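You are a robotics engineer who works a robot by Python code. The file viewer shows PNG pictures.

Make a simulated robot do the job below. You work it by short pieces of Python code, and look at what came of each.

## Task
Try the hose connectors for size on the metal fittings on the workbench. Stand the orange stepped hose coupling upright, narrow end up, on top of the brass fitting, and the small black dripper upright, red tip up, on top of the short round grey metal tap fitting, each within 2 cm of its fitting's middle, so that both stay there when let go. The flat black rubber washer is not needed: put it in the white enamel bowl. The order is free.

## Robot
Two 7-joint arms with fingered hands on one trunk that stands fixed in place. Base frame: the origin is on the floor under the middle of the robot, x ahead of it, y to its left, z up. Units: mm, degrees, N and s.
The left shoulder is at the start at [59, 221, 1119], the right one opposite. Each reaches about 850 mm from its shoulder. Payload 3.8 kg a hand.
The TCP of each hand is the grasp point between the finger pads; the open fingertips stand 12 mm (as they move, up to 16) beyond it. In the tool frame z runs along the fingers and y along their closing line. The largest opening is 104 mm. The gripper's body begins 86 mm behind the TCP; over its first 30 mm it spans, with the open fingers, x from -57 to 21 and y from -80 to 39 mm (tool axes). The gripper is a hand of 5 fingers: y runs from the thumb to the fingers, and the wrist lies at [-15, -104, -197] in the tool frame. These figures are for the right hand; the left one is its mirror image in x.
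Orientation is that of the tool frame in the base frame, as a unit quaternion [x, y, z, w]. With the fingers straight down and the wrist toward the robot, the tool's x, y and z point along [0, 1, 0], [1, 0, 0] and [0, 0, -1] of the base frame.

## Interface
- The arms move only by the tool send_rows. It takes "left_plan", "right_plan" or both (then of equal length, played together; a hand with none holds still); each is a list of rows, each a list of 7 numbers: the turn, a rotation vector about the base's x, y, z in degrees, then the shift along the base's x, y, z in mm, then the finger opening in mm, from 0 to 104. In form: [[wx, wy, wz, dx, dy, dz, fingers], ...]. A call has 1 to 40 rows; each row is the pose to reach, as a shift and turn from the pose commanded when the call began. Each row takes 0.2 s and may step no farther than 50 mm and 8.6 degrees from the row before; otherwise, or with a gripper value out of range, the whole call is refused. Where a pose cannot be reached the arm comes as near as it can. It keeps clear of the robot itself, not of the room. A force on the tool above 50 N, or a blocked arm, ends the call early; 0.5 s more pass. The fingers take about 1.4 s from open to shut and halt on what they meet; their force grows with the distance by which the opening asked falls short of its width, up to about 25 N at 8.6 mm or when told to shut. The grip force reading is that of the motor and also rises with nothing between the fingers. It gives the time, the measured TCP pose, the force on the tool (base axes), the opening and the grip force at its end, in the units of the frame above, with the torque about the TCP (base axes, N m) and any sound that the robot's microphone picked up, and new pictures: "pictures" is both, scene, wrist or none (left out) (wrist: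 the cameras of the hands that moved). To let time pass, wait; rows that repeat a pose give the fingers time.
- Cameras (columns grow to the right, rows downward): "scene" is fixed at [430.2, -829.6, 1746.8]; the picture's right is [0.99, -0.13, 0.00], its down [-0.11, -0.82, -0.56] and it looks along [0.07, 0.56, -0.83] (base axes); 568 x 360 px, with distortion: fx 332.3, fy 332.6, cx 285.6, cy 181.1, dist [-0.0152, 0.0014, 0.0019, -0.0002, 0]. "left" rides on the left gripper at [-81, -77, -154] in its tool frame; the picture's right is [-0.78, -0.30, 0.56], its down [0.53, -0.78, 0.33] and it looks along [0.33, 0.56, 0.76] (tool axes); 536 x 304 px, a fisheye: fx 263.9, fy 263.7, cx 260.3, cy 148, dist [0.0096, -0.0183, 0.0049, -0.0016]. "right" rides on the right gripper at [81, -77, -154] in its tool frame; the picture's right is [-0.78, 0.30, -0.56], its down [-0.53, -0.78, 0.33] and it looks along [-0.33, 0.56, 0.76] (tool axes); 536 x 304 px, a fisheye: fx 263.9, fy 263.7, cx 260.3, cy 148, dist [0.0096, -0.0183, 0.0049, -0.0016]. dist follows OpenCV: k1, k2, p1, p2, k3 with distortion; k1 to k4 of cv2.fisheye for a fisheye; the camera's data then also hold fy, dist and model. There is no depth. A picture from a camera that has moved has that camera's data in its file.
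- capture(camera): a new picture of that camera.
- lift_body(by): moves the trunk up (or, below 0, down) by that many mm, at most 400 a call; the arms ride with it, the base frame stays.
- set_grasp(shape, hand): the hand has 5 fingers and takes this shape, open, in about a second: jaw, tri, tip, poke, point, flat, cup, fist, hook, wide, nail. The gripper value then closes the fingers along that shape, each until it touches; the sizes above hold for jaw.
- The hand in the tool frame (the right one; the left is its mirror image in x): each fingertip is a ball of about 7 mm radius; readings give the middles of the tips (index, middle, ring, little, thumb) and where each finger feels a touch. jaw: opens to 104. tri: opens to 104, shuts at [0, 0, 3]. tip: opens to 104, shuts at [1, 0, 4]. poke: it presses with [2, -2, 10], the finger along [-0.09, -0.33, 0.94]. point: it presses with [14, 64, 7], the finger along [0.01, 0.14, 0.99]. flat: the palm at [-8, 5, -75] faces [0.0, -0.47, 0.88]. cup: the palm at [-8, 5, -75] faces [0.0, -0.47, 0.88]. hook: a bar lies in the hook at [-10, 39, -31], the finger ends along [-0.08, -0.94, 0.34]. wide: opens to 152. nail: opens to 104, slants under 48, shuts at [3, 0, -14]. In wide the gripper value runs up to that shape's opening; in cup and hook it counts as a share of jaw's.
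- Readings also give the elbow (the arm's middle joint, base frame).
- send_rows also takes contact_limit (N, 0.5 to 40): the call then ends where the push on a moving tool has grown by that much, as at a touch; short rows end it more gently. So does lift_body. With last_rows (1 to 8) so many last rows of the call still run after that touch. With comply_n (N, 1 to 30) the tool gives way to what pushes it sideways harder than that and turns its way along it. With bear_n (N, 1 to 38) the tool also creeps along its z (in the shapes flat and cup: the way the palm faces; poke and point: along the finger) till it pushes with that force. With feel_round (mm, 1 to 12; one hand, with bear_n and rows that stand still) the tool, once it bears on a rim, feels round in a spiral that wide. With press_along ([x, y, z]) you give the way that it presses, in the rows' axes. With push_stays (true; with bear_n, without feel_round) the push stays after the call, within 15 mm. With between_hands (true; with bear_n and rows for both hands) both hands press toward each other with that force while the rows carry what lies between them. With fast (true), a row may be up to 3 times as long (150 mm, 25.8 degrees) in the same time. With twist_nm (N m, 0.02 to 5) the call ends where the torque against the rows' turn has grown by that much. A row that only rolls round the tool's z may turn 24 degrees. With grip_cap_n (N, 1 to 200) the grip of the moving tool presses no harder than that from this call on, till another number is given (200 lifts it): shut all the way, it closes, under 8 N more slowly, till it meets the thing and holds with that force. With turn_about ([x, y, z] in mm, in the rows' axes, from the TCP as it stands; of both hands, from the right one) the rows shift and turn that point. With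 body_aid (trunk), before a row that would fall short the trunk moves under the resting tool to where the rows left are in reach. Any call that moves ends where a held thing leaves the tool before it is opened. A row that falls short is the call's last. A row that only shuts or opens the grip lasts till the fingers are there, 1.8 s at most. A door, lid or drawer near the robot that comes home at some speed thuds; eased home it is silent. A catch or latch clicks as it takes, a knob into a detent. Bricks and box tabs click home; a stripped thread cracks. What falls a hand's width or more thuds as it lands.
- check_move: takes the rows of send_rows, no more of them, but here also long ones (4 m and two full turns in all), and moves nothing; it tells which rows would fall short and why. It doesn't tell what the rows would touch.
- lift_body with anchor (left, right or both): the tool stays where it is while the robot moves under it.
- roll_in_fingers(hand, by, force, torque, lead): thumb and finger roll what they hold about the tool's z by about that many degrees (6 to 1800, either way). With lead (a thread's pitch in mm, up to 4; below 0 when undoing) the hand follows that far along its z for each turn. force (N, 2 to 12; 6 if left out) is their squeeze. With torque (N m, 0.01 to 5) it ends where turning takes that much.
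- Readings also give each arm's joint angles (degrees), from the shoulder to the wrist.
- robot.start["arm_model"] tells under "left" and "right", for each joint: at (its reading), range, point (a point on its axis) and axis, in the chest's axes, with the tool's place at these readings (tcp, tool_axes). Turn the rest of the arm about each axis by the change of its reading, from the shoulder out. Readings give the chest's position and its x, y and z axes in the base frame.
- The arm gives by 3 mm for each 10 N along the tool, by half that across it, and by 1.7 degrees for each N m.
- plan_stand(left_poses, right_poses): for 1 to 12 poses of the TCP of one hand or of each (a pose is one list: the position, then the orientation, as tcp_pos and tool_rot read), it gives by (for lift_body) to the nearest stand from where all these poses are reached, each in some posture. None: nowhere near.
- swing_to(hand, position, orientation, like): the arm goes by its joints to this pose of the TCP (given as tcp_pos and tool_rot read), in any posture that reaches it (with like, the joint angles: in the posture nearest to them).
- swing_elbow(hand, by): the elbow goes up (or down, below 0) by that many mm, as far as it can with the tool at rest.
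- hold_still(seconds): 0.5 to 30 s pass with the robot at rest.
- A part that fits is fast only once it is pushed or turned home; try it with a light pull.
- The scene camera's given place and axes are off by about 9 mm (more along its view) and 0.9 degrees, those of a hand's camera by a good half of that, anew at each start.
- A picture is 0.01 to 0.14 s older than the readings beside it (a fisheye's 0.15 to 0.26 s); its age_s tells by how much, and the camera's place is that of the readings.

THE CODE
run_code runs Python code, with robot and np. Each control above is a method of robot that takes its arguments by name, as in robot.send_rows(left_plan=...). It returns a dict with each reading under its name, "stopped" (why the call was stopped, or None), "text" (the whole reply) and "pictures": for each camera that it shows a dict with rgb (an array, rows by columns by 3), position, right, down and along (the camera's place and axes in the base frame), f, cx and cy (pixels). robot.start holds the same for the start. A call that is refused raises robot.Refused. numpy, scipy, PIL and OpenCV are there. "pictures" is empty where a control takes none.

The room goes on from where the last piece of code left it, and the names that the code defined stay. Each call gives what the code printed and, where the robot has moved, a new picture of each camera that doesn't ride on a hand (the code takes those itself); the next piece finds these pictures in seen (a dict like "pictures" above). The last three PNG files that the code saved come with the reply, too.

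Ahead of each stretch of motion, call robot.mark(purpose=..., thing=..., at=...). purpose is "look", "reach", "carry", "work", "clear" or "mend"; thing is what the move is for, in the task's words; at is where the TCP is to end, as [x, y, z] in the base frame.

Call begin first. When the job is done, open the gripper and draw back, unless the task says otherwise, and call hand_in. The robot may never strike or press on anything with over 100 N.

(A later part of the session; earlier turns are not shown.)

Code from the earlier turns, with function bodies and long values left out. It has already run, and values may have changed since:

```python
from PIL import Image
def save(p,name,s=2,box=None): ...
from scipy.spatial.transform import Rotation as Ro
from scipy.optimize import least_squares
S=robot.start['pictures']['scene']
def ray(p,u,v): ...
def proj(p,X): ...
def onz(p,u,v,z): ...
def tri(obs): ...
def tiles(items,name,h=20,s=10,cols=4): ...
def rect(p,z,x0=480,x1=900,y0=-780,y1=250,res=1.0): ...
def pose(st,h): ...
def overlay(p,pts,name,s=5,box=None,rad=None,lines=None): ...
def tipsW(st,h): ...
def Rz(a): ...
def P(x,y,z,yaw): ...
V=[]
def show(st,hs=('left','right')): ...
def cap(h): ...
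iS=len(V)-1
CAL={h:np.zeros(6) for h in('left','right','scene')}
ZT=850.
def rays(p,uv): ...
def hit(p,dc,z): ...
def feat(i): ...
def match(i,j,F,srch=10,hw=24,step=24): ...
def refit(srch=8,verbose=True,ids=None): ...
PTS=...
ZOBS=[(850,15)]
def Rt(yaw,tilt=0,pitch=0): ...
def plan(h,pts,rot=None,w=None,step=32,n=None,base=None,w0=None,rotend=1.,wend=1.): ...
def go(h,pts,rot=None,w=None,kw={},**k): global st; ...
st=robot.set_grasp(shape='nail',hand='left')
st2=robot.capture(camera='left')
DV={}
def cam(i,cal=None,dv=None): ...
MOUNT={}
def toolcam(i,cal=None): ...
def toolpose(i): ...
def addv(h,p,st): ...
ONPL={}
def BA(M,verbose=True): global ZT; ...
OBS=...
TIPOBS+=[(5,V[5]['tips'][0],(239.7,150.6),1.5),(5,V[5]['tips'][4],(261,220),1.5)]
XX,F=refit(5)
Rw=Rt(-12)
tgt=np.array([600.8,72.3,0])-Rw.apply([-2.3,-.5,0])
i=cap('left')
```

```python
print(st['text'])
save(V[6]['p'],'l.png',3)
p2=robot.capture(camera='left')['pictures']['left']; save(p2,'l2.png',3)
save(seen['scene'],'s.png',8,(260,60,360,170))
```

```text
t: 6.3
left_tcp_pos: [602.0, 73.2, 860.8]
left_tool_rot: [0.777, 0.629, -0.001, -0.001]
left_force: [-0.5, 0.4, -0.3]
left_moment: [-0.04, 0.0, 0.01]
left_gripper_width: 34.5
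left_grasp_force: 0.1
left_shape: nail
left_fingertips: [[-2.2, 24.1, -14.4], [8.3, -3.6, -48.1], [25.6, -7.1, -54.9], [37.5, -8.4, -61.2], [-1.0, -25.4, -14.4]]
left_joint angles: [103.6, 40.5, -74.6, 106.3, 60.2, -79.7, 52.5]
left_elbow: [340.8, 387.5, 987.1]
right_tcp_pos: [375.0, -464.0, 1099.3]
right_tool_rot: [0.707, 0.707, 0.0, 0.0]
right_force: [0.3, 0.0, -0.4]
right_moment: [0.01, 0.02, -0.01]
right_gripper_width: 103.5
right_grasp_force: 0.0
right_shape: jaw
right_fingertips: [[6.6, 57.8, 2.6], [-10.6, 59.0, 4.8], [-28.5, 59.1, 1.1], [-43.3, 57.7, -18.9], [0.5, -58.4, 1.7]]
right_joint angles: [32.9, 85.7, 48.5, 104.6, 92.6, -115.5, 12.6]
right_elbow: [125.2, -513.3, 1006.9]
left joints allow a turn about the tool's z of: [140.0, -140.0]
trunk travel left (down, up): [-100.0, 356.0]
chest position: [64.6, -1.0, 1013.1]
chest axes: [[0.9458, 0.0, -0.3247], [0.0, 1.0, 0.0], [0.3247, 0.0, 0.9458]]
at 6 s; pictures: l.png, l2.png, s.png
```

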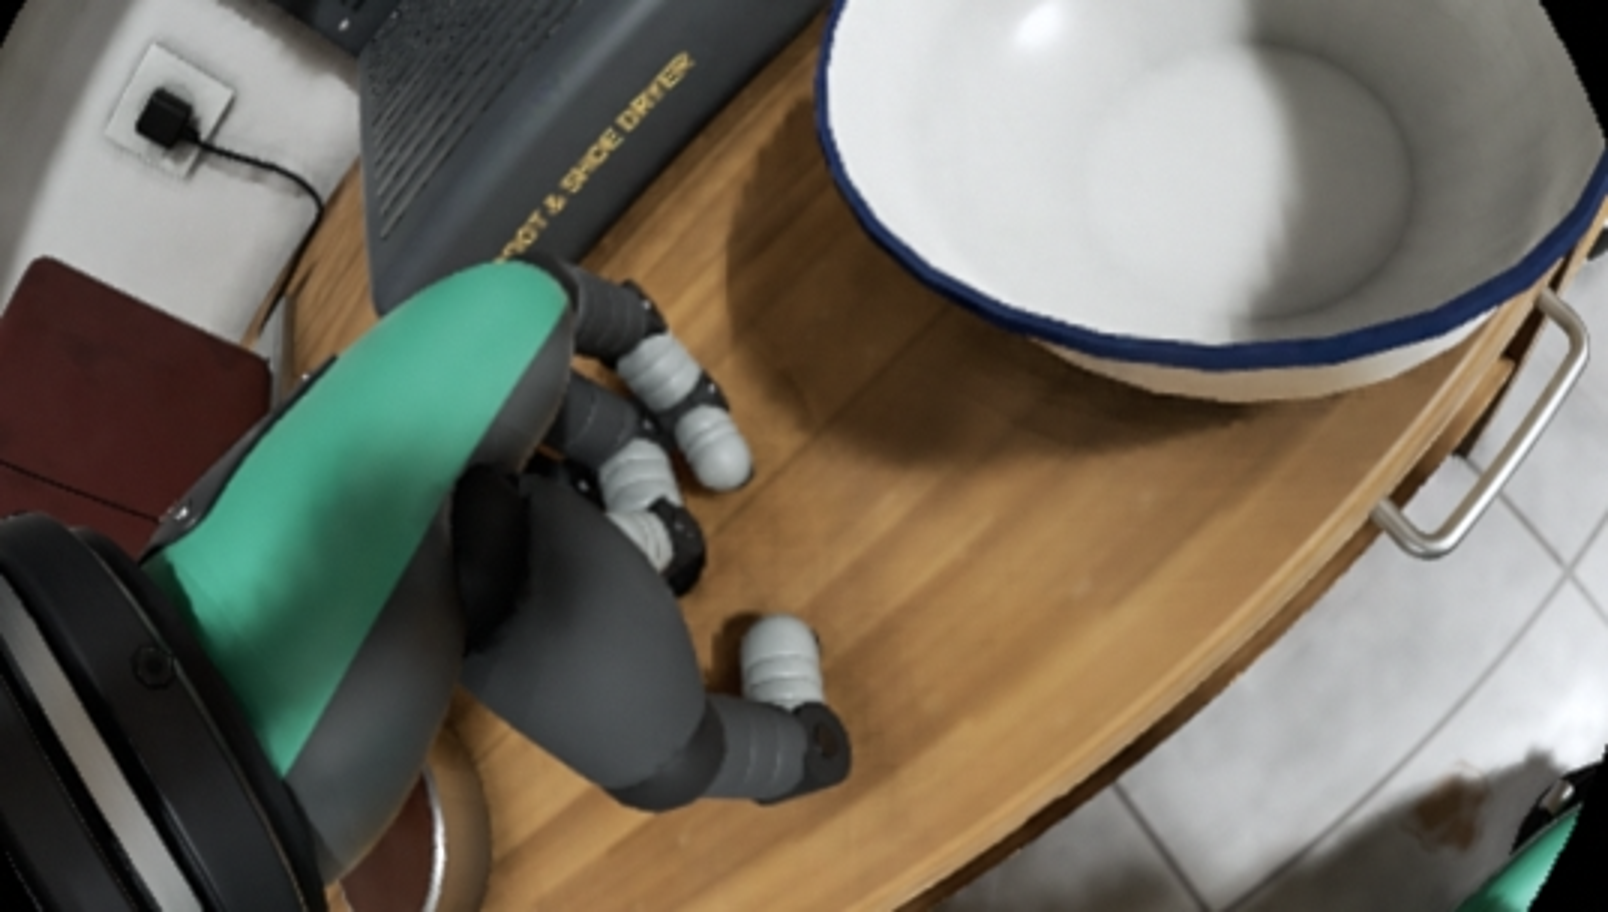

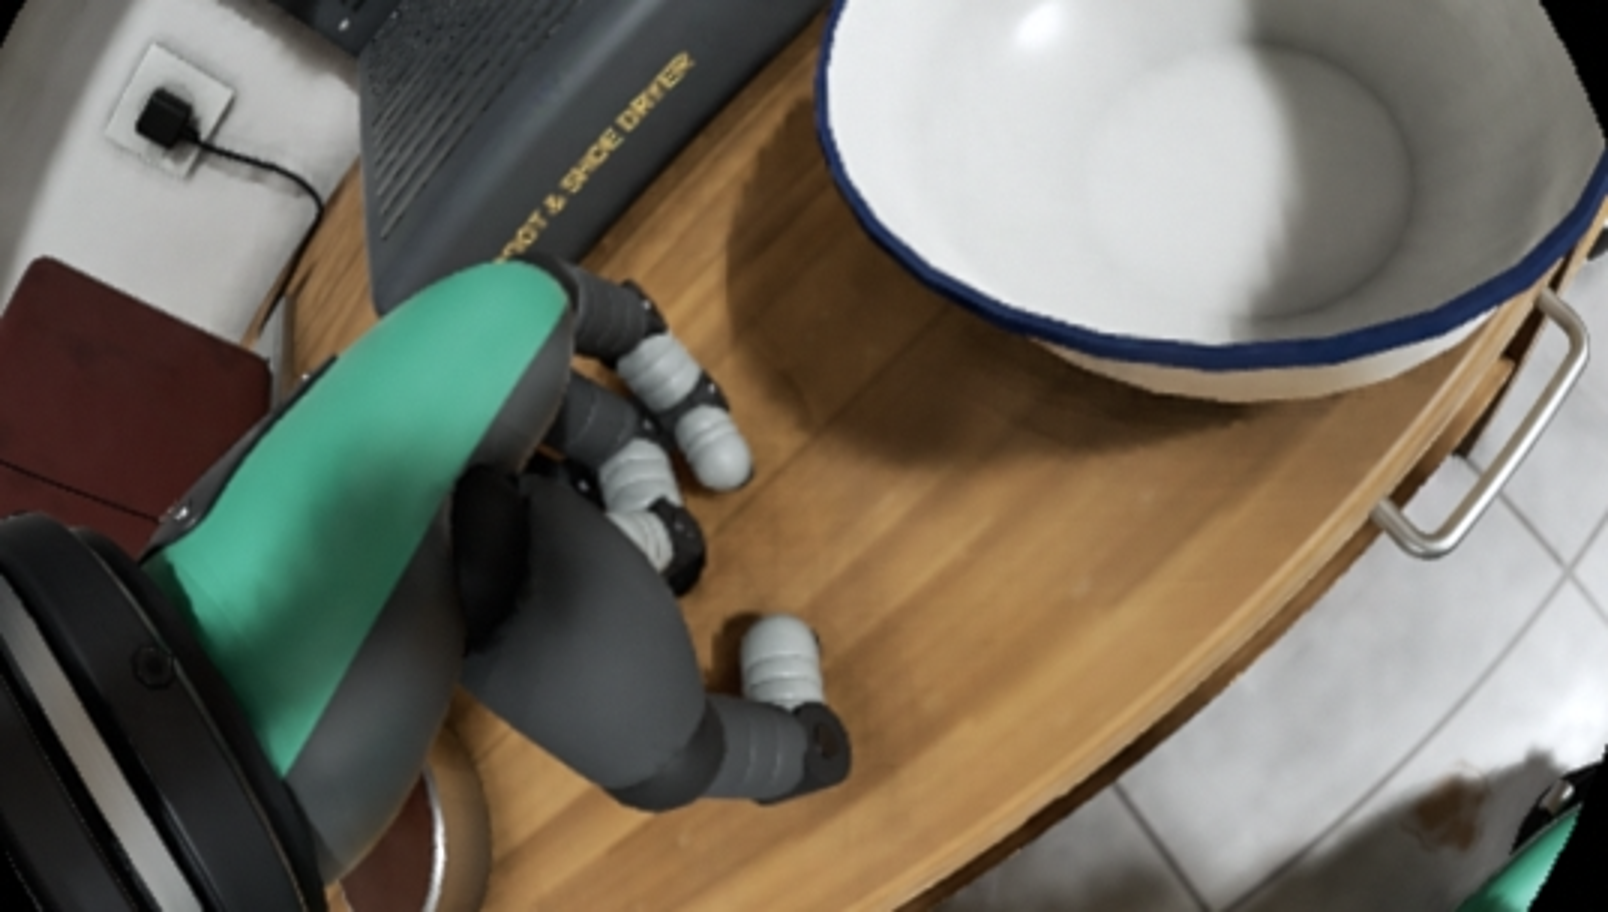

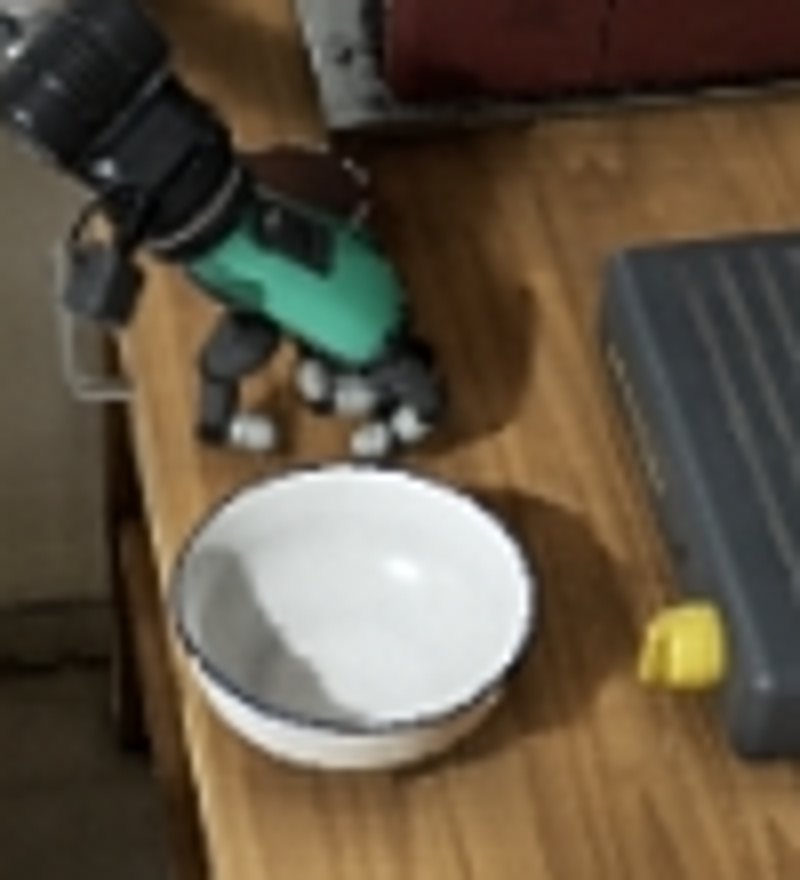

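```python
def bright(p,g=.5):
    q=dict(p); q['rgb']=((np.asarray(p['rgb'])/255.)**g*255).astype('uint8'); return q
tiles([(bright(V[5]['p']),(220,183)),(bright(V[6]['p']),(220,183)),(bright(S),(298,110)),(bright(seen['scene']),(298,110))],'t.png',h=25,s=12,cols=2)
c=cam(6)
for uv in ((228,198),(234,188),(220,184)): 
    X=onz(c,*uv,ZT+2); print(X,proj(cam(iS),X))
print(proj(cam(iS),XX['washer']),proj(cam(iS),tipsW(st,'left')))
```

```text
[614.8  99.5 861.4] [301.2 111.8]
[617.6  91.1 861.4] [302.3 113.3]
[629.6 100.2 861.4] [305.  111.2]
[298.7 117.3] [[305.6 115. ]
 [298.5 105.9]
 [297.8 101.2]
 [297.6  97.6]
 [292.2 114.2]]
at 6 s; pictures: t.png
```

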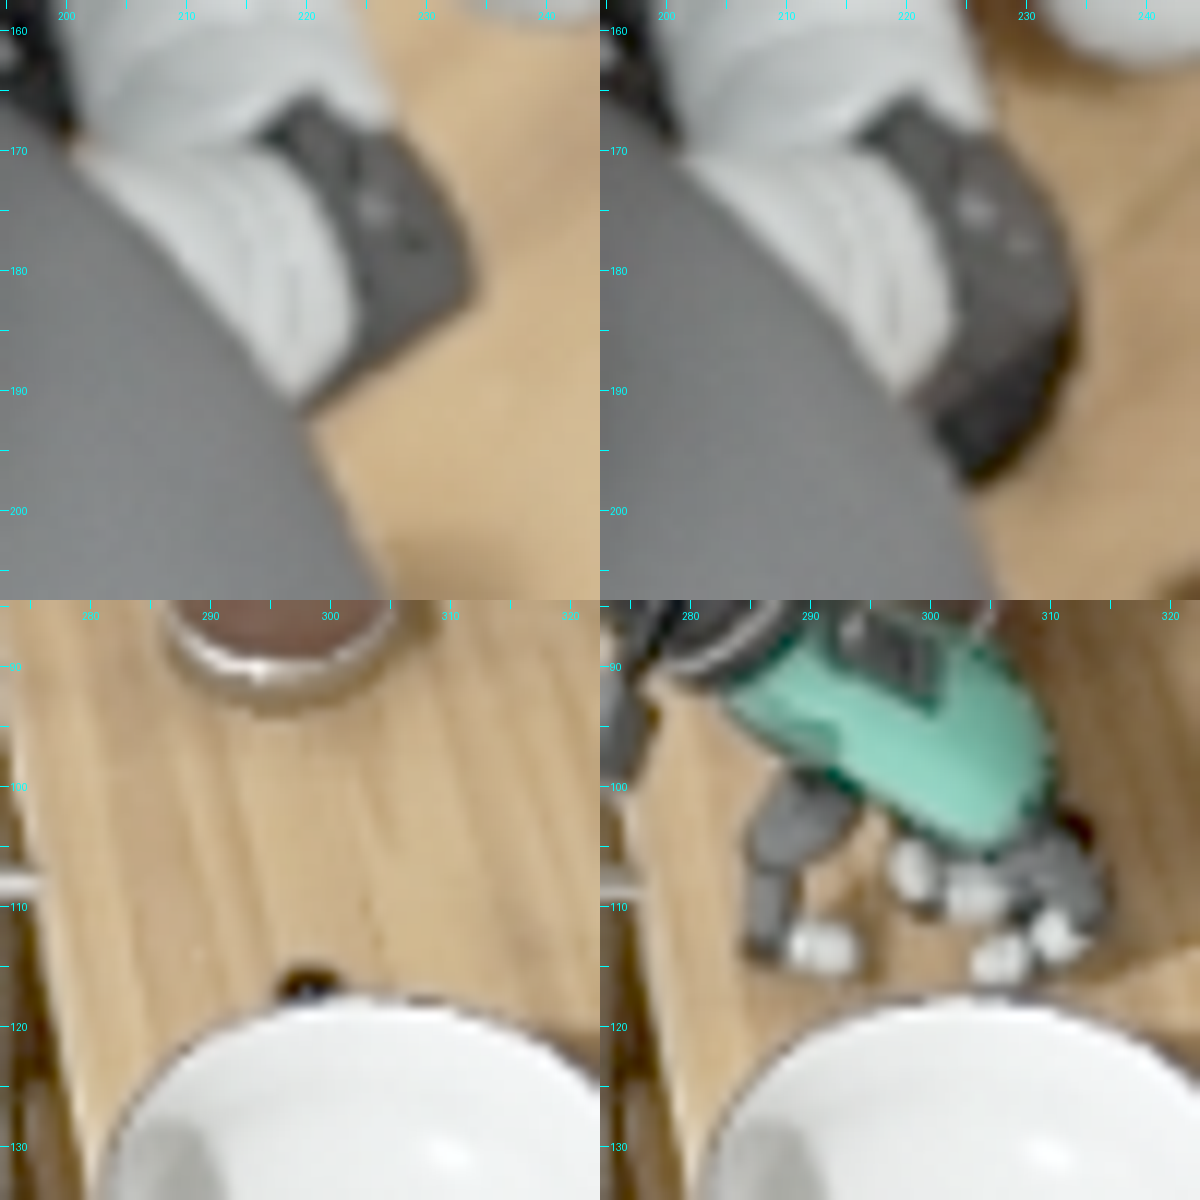

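```python
E=np.array([onz(c,*uv,ZT+1)[:2] for uv in ((234.3,183),(234,188),(231.5,193),(228,196.5),(225,198.3))]); print(E)
s=least_squares(lambda x:np.linalg.norm(E-x,axis=1)-10.5,[630,100]); print(s.x,s.fun)
W2=np.r_[s.x,0]; tgt2=W2-Rw.apply([-2.3,-.5,0]); tgt2[2]=882
robot.mark(purpose='mend',thing='flat black rubber washer',at=[float(tgt2[0]),float(tgt2[1]),853])
go('left',[tgt+[4,4,15],tgt2],Rw,34,w0=34,n=4,base=(tgt,Rw.as_matrix()))
i=cap('left');print(i)
overlay(cam(i),list(tipsW(st,'left')[[0,4]])+[np.r_[W2[:2],ZT+2]],'l.png',6,(180,110,340,270))
```

```text
[[621.5  89.4]
 [618.4  91.6]
 [616.6  95.4]
 [616.5  99.5]
 [617.2 102.5]]
[626.8  98.2] [-0.2  0.2  0.  -0.1  0. ]
stopped: None t 7.4
left [629.5 101.  882.1] rot [ -0.1   0.2 -12. ] F [0.3, -0.8, 0.2] w 34.5 g 0.1 J [104.9, 41.1, -72.2, 100.3, 63.4, -79.4, 45.5]
   tips [[-2.2, 24.1, -14.4], [8.3, -3.6, -48.1], [25.6, -7.1, -54.9], [37.5, -8.4, -61.2], [-1.0, -25.4, -14.4]] elbow [338.1, 393.4, 994.9]
7
at 7 s; pictures: scene, l.png
```

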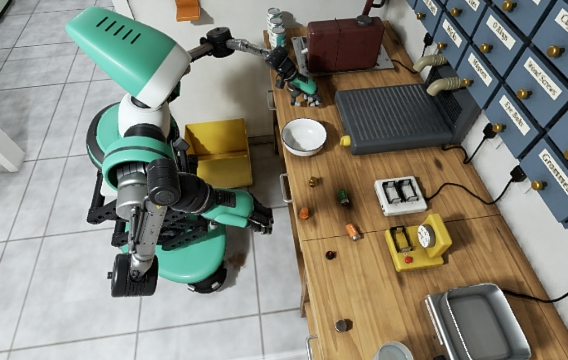

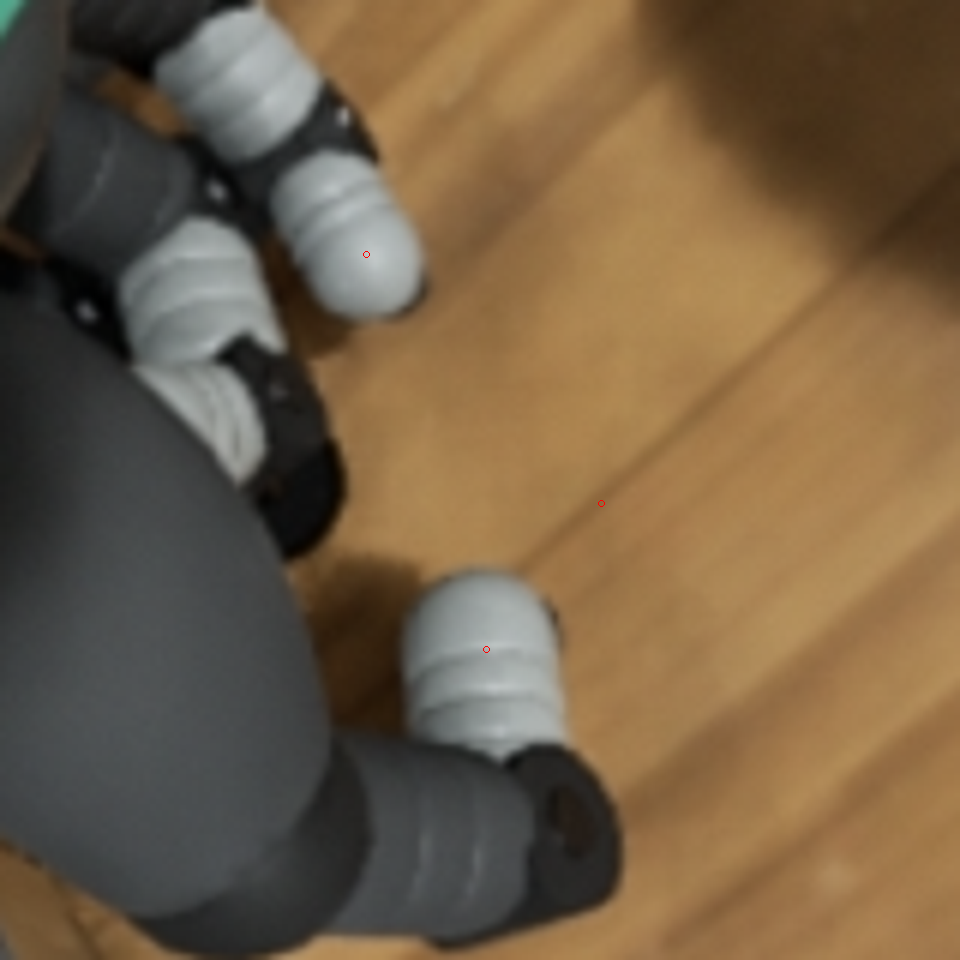

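```python
print(st['text'])
save(V[7]['p'],'l.png',3)
S7=robot.capture(camera='scene')['pictures']['scene']
p2=robot.capture(camera='left')['pictures']['left']
pr=robot.capture(camera='right')['pictures']['right']
tiles([(bright(V[7]['p']),(220,183)),(bright(p2),(220,183)),(bright(seen['scene']),(304,102)),(bright(S7),(304,102))],'t.png',h=25,s=12,cols=2)
c=cam(7)
for uv in ((222,188),):
  for z in (ZT+2,880,900,915):
    X=onz(c,*uv,z); print(X,proj(cam(iS),X))
```

```text
t: 7.4
left_tcp_pos: [629.5, 101.0, 882.1]
left_tool_rot: [0.777, 0.629, -0.002, -0.001]
left_force: [0.3, -0.8, 0.2]
left_moment: [0.02, -0.05, -0.01]
left_gripper_width: 34.5
left_grasp_force: 0.1
left_shape: nail
left_fingertips: [[-2.2, 24.1, -14.4], [8.3, -3.6, -48.1], [25.6, -7.1, -54.9], [37.5, -8.4, -61.2], [-1.0, -25.4, -14.4]]
left_joint angles: [104.9, 41.1, -72.2, 100.3, 63.4, -79.4, 45.5]
left_elbow: [338.1, 393.4, 994.9]
right_tcp_pos: [375.0, -463.9, 1099.2]
right_tool_rot: [0.707, 0.707, 0.0, 0.0]
right_force: [-0.4, 0.1, 0.2]
right_moment: [0.03, -0.01, 0.02]
right_gripper_width: 103.5
right_grasp_force: 0.0
right_shape: jaw
right_fingertips: [[6.6, 57.8, 2.6], [-10.6, 59.0, 4.8], [-28.5, 59.1, 1.1], [-43.3, 57.7, -18.9], [0.5, -58.4, 1.7]]
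right_joint angles: [32.9, 85.7, 48.5, 104.6, 92.6, -115.5, 12.6]
right_elbow: [125.2, -513.3, 1006.9]
left joints allow a turn about the tool's z of: [120.0, -130.0]
trunk travel left (down, up): [-100.0, 356.0]
chest position: [64.6, -0.9, 1013.1]
chest axes: [[0.9458, 0.0, -0.3248], [0.0, 1.0, -0.0001], [0.3248, 0.0001, 0.9458]]
[668.4 140.1 861.4] [313.  103.1]
[654.1 129.3 880. ] [310.2 101.6]
[638.7 117.8 900. ] [307.  100.1]
[627.1 109.2 915. ] [304.5  98.8]
at 7 s; pictures: l.png, t.png
```

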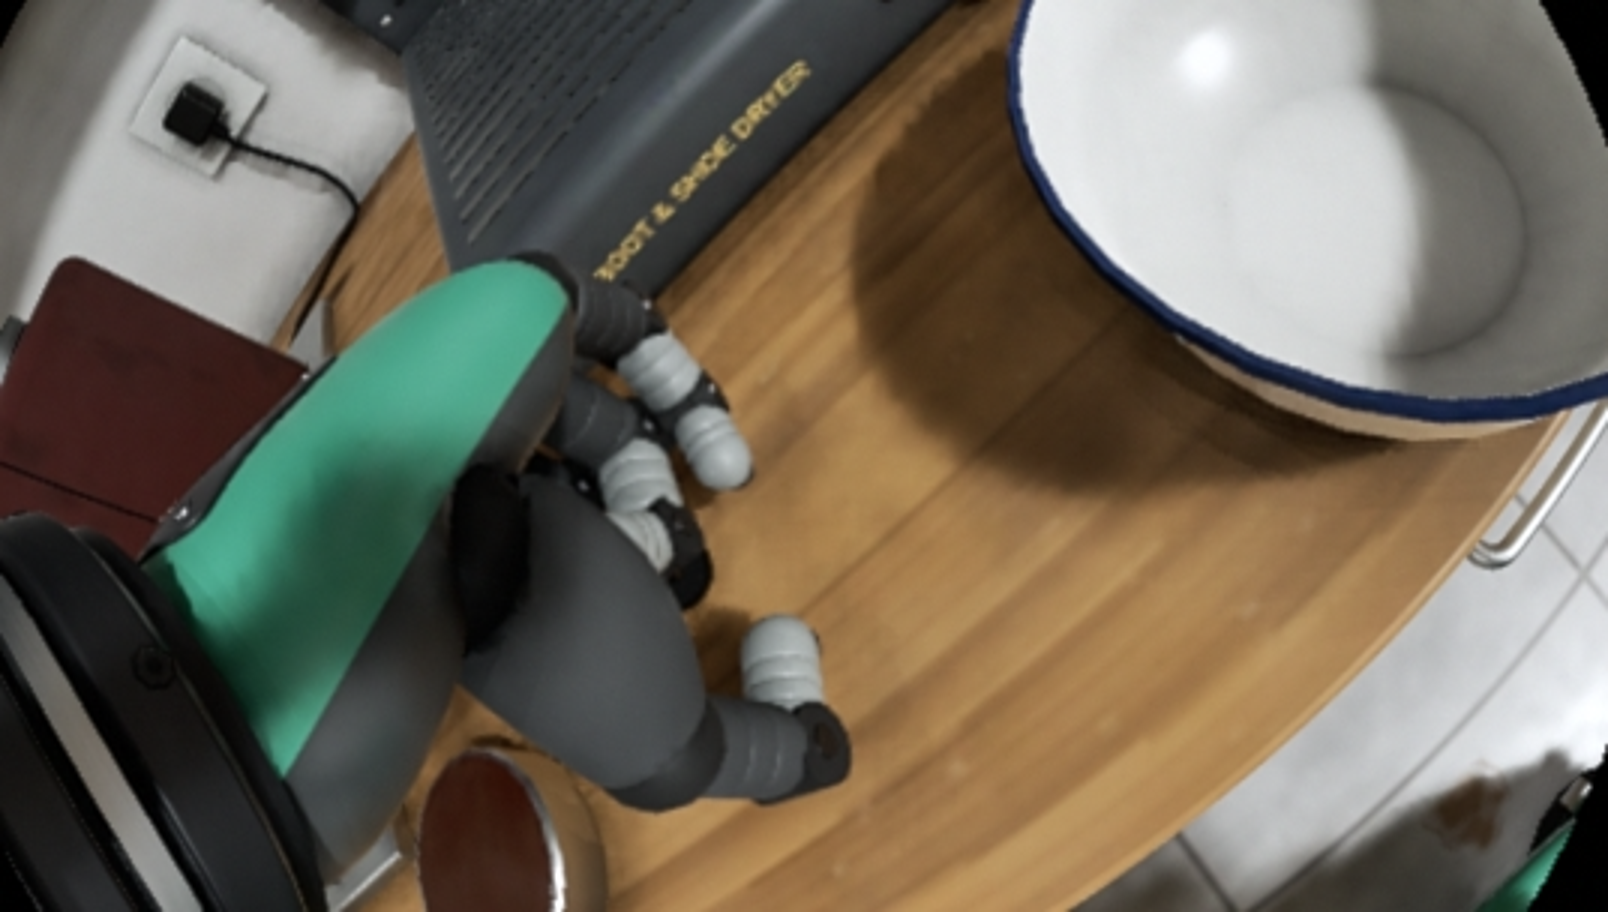

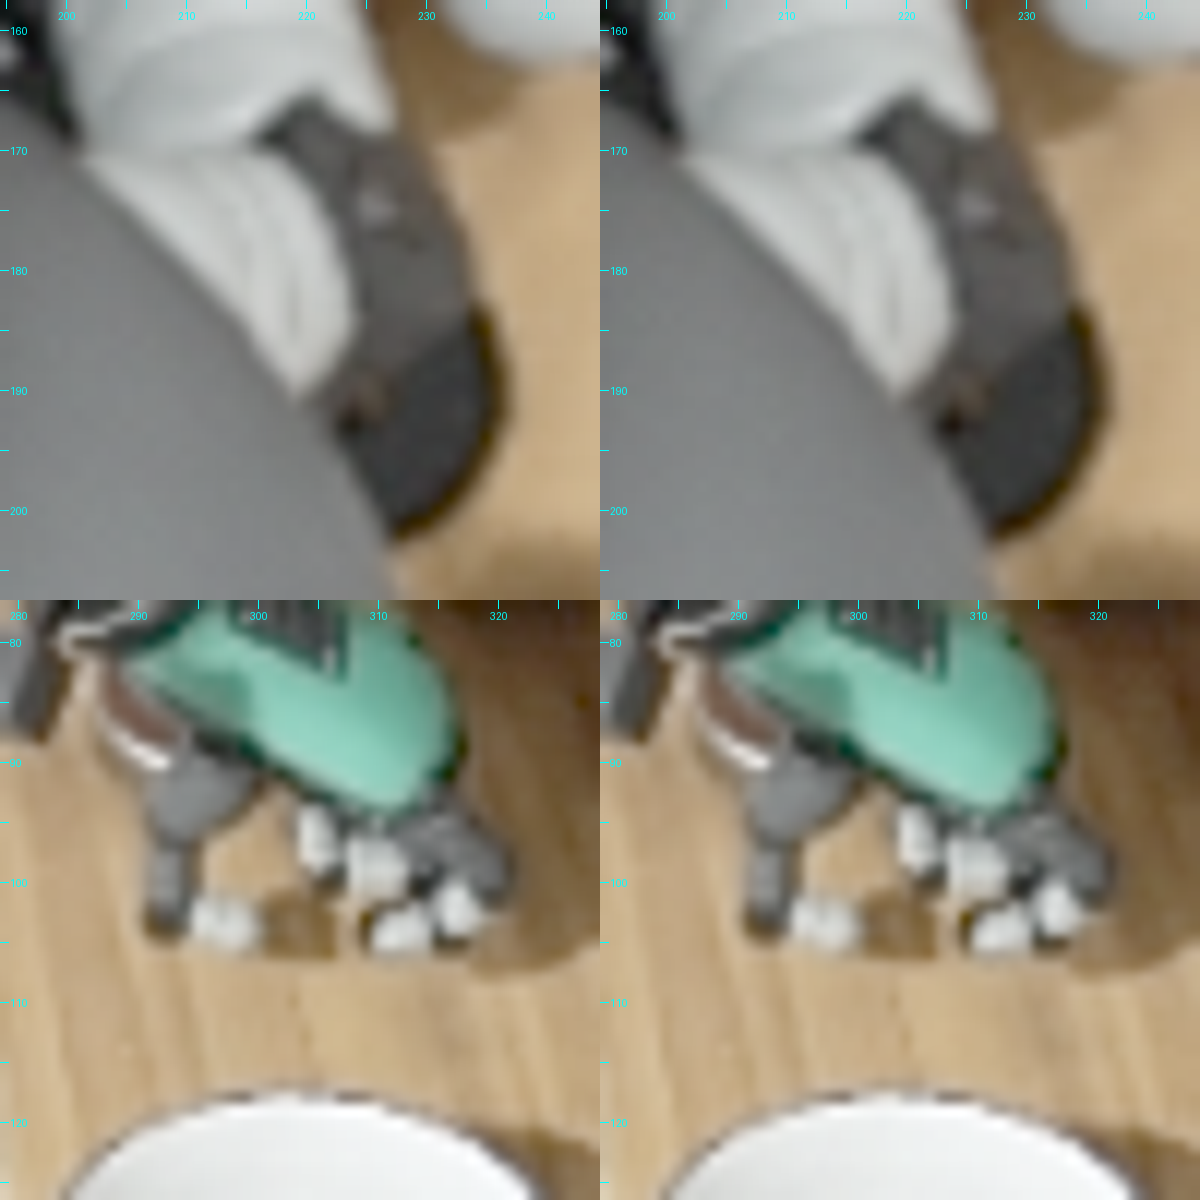

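```python
st=robot.hold_still(seconds=1.0); show(st,('left',))
i=cap('left');print(i)
S8=robot.capture(camera='scene')['pictures']['scene']
tiles([(bright(V[7]['p']),(220,183)),(bright(V[i]['p']),(220,183)),(bright(S7),(310,102)),(bright(S8),(310,102))],'t.png',h=25,s=12,cols=2)
print(onz(cam(7),223.5,190.5,ZT+2))
```

```text
stopped: None t 8.4
left [629.3 101.1 881.4] rot [  0.    0.2 -12.1] F [0.3, -0.3, -0.2] w 34.5 g 0.0 J [104.9, 41.1, -72.3, 100.4, 63.3, -79.4, 45.6]
   tips [[-2.2, 24.1, -14.4], [8.3, -3.6, -48.1], [25.6, -7.1, -54.9], [37.5, -8.4, -61.2], [-1.0, -25.4, -14.4]] elbow [341.0, 393.4, 993.1]
8
[665.3 139.8 861.4]
at 8 s; pictures: scene, t.png
```

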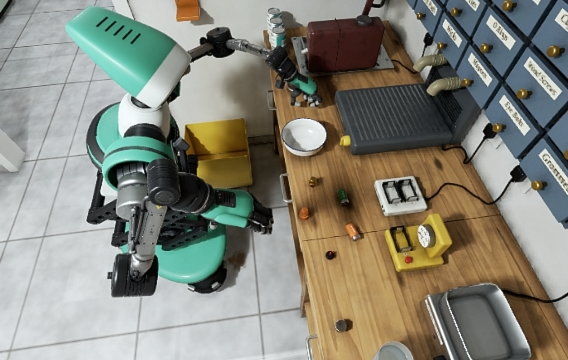

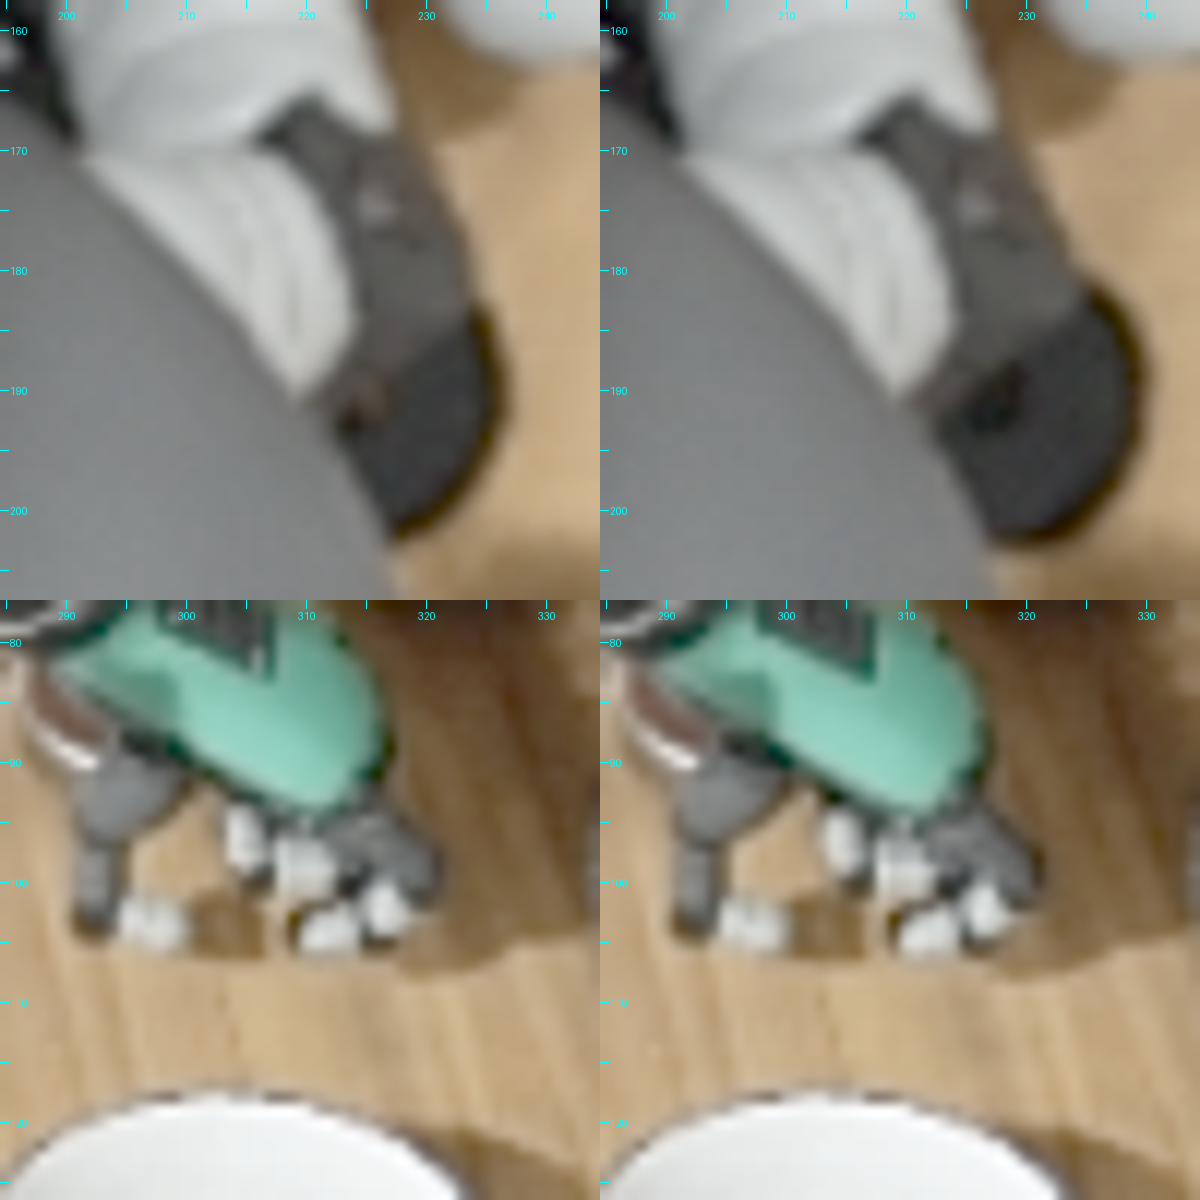

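```python
c=cam(8); W3=onz(c,226.7,190.5,ZT+2); print(W3)
print('dryer foot',onz(c,700/3+2,260/3,ZT),onz(c,940/3+2,5/3,ZT))
for z in (880,890,900): print('tin top',z,onz(cam(5),520/3,825/3,z),onz(cam(iS),296,84.5,z))
Image.fromarray(np.hstack([rect(cam(k),ZT,520,860,-20,360,.7) for k in (8,5,iS)])).save('rect.png')
# scene silhouette of the index knuckle relative to the TCP
t,Rm=toolpose(8); print(t)
for uv in ((321,100),(317.5,88)):
    o,d=ray(cam(iS),*uv); X=o+d*(t[1]-o[1])/d[1]; print(Rm.T@(X-t))
```

```text
[662.8 136.8 861.4]
dryer foot [751.4  75.6 859.4] [758.7 -48.4 859.4]
tin top 880 [615.  232.8 880. ] [616.9 235.5 880. ]
tin top 890 [609.4 221.3 890. ] [614.7 223.4 890. ]
tin top 900 [603.7 209.8 900. ] [612.6 211.3 900. ]
[629.3 101.4 881.4]
[ 12.2  57.2 -27.1]
[  8.5  39.9 -84.7]
at 8 s; pictures: rect.png
```

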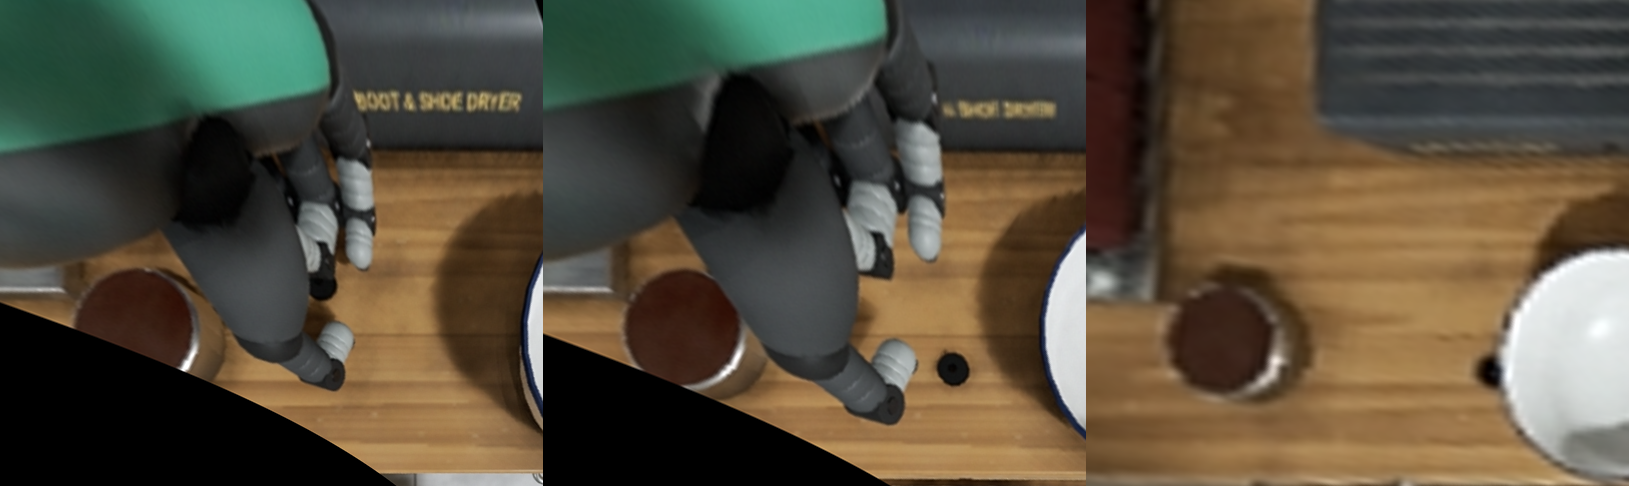

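```python
def go(h,pts,rot=None,w=None,kw={},settle=0,**k):
    global st
    rows=plan(h,pts,rot,w,**k); rows+=[rows[-1]]*settle
    st=robot.send_rows(**{h+'_plan':rows},**kw); show(st,(h,)); return st
tgt3=W3-Rw.apply([-2.3,-.5,0]); tgt3[2]=859; print(tgt3)
robot.mark(purpose='reach',thing='flat black rubber washer',at=[float(tgt3[0]),float(tgt3[1]),853])
go('left',[(tgt3[0]-4,tgt3[1]-4,874),tgt3],Rw,34,w0=34,n=5,base=(np.array([628.8,101,881.8]),Rw.as_matrix()),settle=1)
i=cap('left');print(i)
overlay(cam(i),list(tipsW(st,'left')[[0,4]])+[W3],'l.png',6,(180,110,340,270))
```

```text
[663.7 139.  859. ]
stopped: None t 10.0
left [662.7 137.3 858.4] rot [ -0.2   0.2 -12.1] F [0.1, -0.1, -0.5] w 34.5 g 0.0 J [103.0, 43.0, -73.4, 93.6, 64.0, -73.3, 38.4]
   tips [[-2.2, 24.1, -14.4], [8.3, -3.6, -48.1], [25.6, -7.1, -54.9], [37.5, -8.4, -61.2], [-1.0, -25.4, -14.4]] elbow [336.0, 400.1, 986.6]
9
at 10 s; pictures: scene, l.png
```

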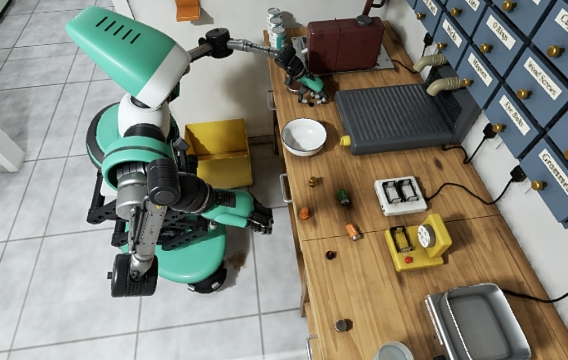

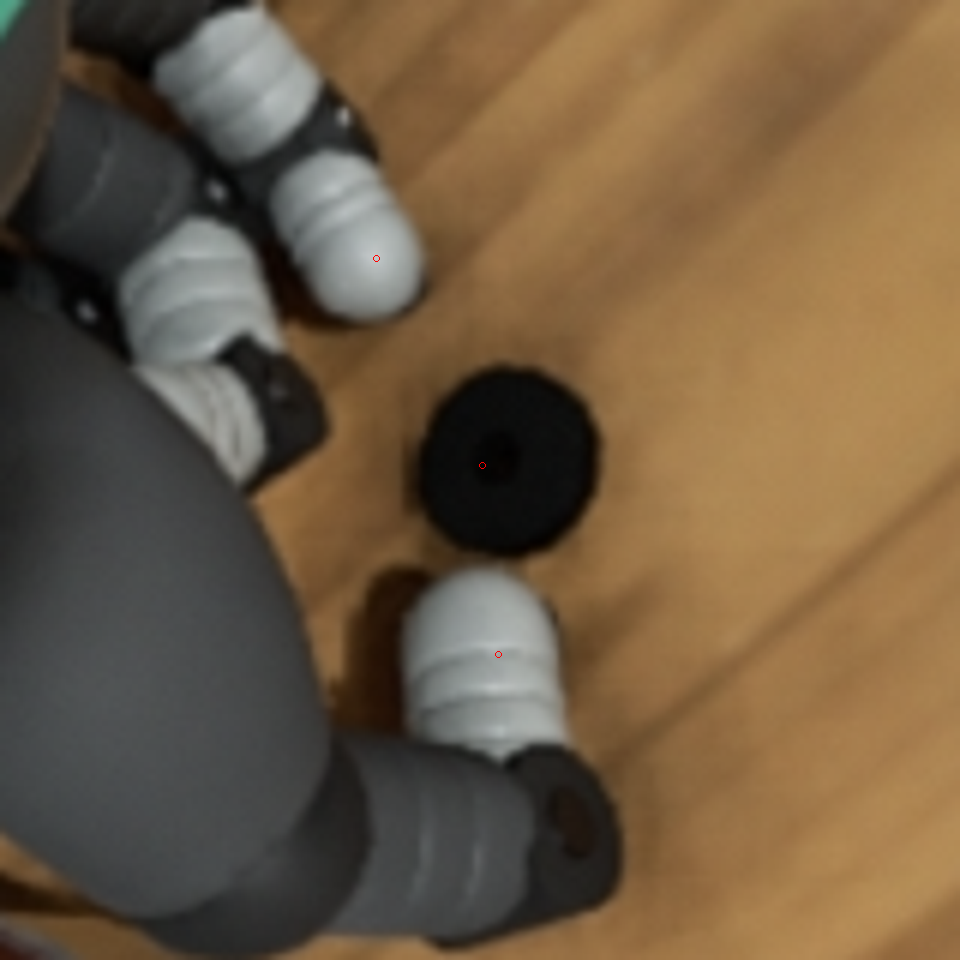

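```python
tc=toolcam(9)
for zt in (-3,0,3,6): print(zt,onz(tc,264.3,186.3,zt))
PTS['washer2']=[(8,226.7,190.5),(9,264.3,186.3)]; ONPL['washer2']=(2,1)
OBS.append((663,137,16,4))
XX,F=refit(5,ids=[0,1,2,3,4,5,8,9])
t,Rm=toolpose(9); print(t,Rm.T@(XX['washer2']-t))
```

```text
-3 [-4.9 -1.8 -3. ]
0 [-3.4 -0.2  0. ]
3 [-1.9  1.4  3. ]
6 [-0.5  2.9  6. ]
left [-0.17, 5.65, 7.81, -0.44, 0.09, 0.06] sd [0.6, 0.68, 1.46, 0.14, 0.12, 0.14]
right [2.29, -0.0, 2.76, -0.24, -0.63, -0.03] sd [0.82, 0.89, 1.43, 0.16, 0.14, 0.11]
scene [-4.45, -14.19, 7.44, 0.19, 0.21, 0.78] sd [3.83, 2.85, 2.93, 0.15, 0.2, 0.19]
ZT 857.9 sd 1.6 pairs 23 med 0.17175421204722652
tips [[-0.5, -0.1], [-0.6, -0.6], [0.1, 0.4], [0.0, -0.4], [0.1, -0.1], [-0.6, -0.6], [-0.2, 0.3], [0.3, -0.5], [1.3, 0.9], [-0.3, 0.1]]
dv {0: [-0.5, -0.1, 0.3], 1: [-1.0, -0.4, 1.0], 2: [1.3, 0.0, -2.1], 3: [0.8, -0.1, -1.0], 5: [-0.1, -0.2, 1.3], 6: [-0.0, -0.0, 0.0], 7: [0.0, 0.0, 0.0], 8: [-0.6, -0.6, 0.5], 9: [0.1, 1.1, -0.2]}
brass_top [ 595.8 -232.2  892.4] sd [1.4 0.8 2. ] [[0.0, -0.5], [0.1, 0.5], [-0.1, 0.5], [0.2, -0.5], [0.2, -0.1]]
orange_top [ 548.6 -340.7  900.8] sd [1.3 0.9 1.9] [[-0.1, 0.0], [-0.0, 0.1], [-0.2, 0.1], [0.4, -0.1], [-0.2, -0.1]]
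drip_top [ 596.7 -475.9  879.8] sd [1.8 1.2 2.2] [[0.0, 0.7], [0.3, -0.2], [0.3, -0.3], [-0.1, 0.2]]
grey_top [ 582.2 -663.3  879.8] sd [2.1 1.8 2.4] [[0.3, 0.1], [-0.3, -0.3], [-0.2, 0.1]]
washer [602.4  72.5 859.7] sd [1.3 1.  1.8] [[0.0, -0.0], [0.0, -0.3], [-0.3, -0.4], [0.1, 0.1]]
redbtn [ 798.  -531.7  892.9] sd [2.7 1.5 2.6] [[0.1, -0.2], [-0.1, -0.1], [-0.1, 0.2]]
washer2 [662.1 135.7 860.6] sd [1.4 1.1 1.9] [[1.4, 0.3], [-1.0, -0.2]]
[663.1 139.  859.2] [-3.4 -0.3 -1.4]
at 10 s; pictures: none, as the robot has not moved
```

```python
st=robot.send_rows(left_plan=[[0,0,0,0,-.7,-3,34]]+[[0,0,0,0,-.7,-3,34]]*3,bear_n=3); show(st,('left',)); print(st['text'][:0])
zc=st['left_tcp_pos'][2]
if st['left_force'][2]>1.5:
    st=robot.send_rows(left_plan=[[0,0,0,0,0,0,0]]*2,bear_n=3,grip_cap_n=5); show(st,('left',))
i=cap('left');print(i)
save(V[i]['p'],'l.png',6,(180,110,340,270))
```

```text
stopped: None t 11.3
left [663.  138.  852.8] rot [ -0.1  -0.1 -12. ] F [0.4, 1.1, 3.6] w 34.8 g 0.1 J [102.2, 43.2, -73.6, 94.1, 63.2, -72.6, 38.8]
   tips [[-2.2, 24.1, -14.4], [8.3, -3.6, -48.1], [25.6, -7.1, -54.9], [37.5, -8.4, -61.2], [-1.0, -25.4, -14.4]] elbow [332.1, 402.6, 983.0]
  >> left_touch: [[-5.8, 20.1, -7.0], -, -, -, -]

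stopped: None t 12.2
left [663.2 137.6 852.9] rot [ -0.1   0.1 -12. ] F [1.5, 1.4, 3.8] w 20.7 g 0.1 J [102.3, 43.0, -73.6, 93.8, 63.3, -72.7, 38.7]
   tips [[-3.7, 16.1, -14.1], [8.3, -3.6, -48.1], [25.6, -7.1, -54.9], [37.5, -8.4, -61.2], [-2.7, -18.5, -14.7]] elbow [333.8, 400.0, 980.1]
  >> left_touch: [[-6.0, 14.5, -6.9], -, -, -, -]
10
at 12 s; pictures: scene, l.png
```

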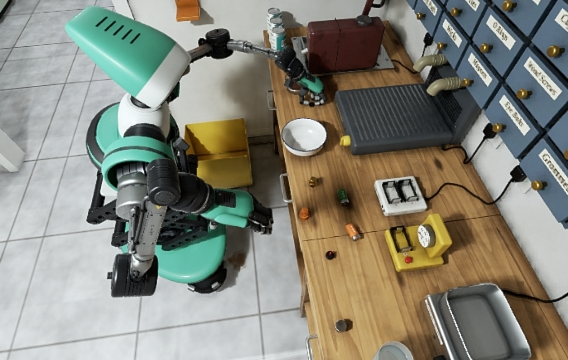

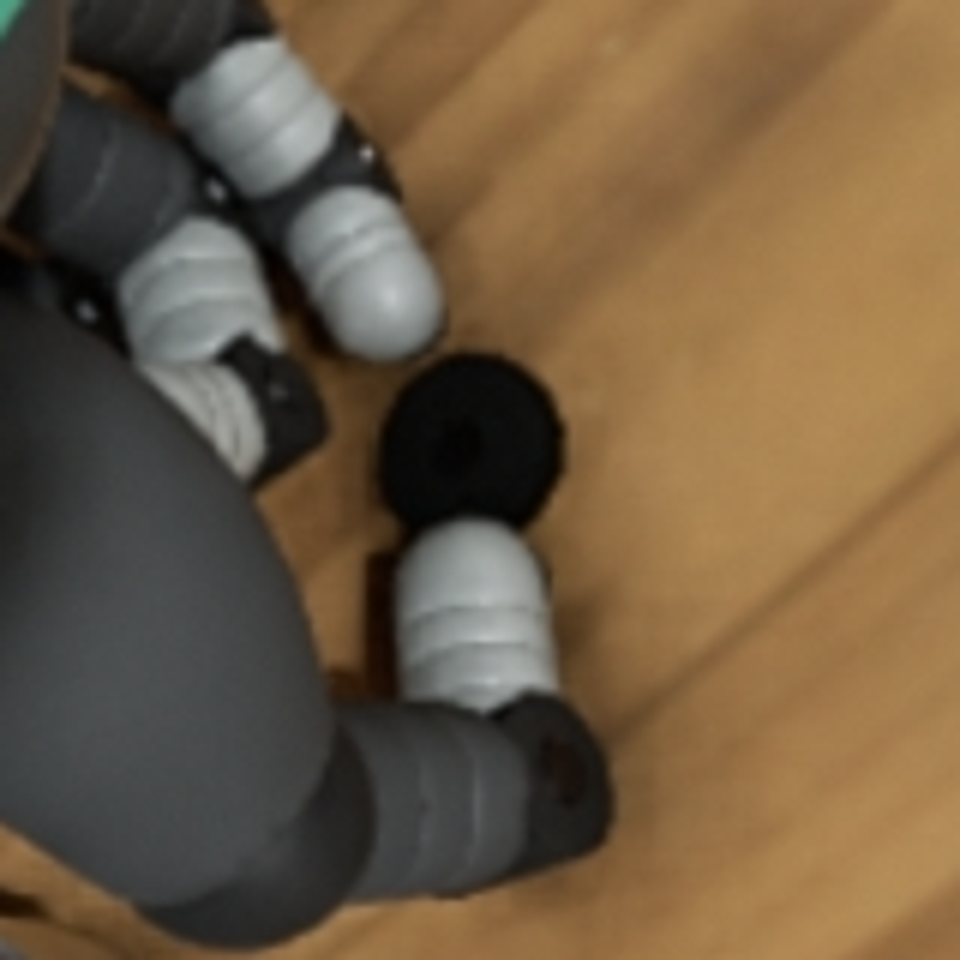

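```python
ZOBS=[(859.8,.7)]
st=robot.send_rows(left_plan=[[0,0,0,0,0,0,0]]*4,bear_n=3,grip_cap_n=5); show(st,('left',))
p=robot.capture(camera='left')['pictures']['left']
save(p,'l.png',6,(180,110,340,270))
```

```text
stopped: None t 13.4
left [662.  137.7 853.3] rot [ -0.1   0.1 -12. ] F [-1.1, 0.3, 3.5] w 15.9 g 4.5 J [102.3, 43.1, -73.5, 93.9, 63.3, -72.7, 38.7]
   tips [[-2.8, 14.6, -13.8], [7.6, -3.7, -56.2], [23.9, -7.1, -63.2], [35.6, -7.9, -68.4], [-2.1, -16.1, -14.6]] elbow [333.8, 400.0, 980.1]
  >> left_touch: [[-2.8, 10.3, -8.6], -, -, -, [-2.2, -10.6, -10.8]]
at 13 s; pictures: scene, l.png
```

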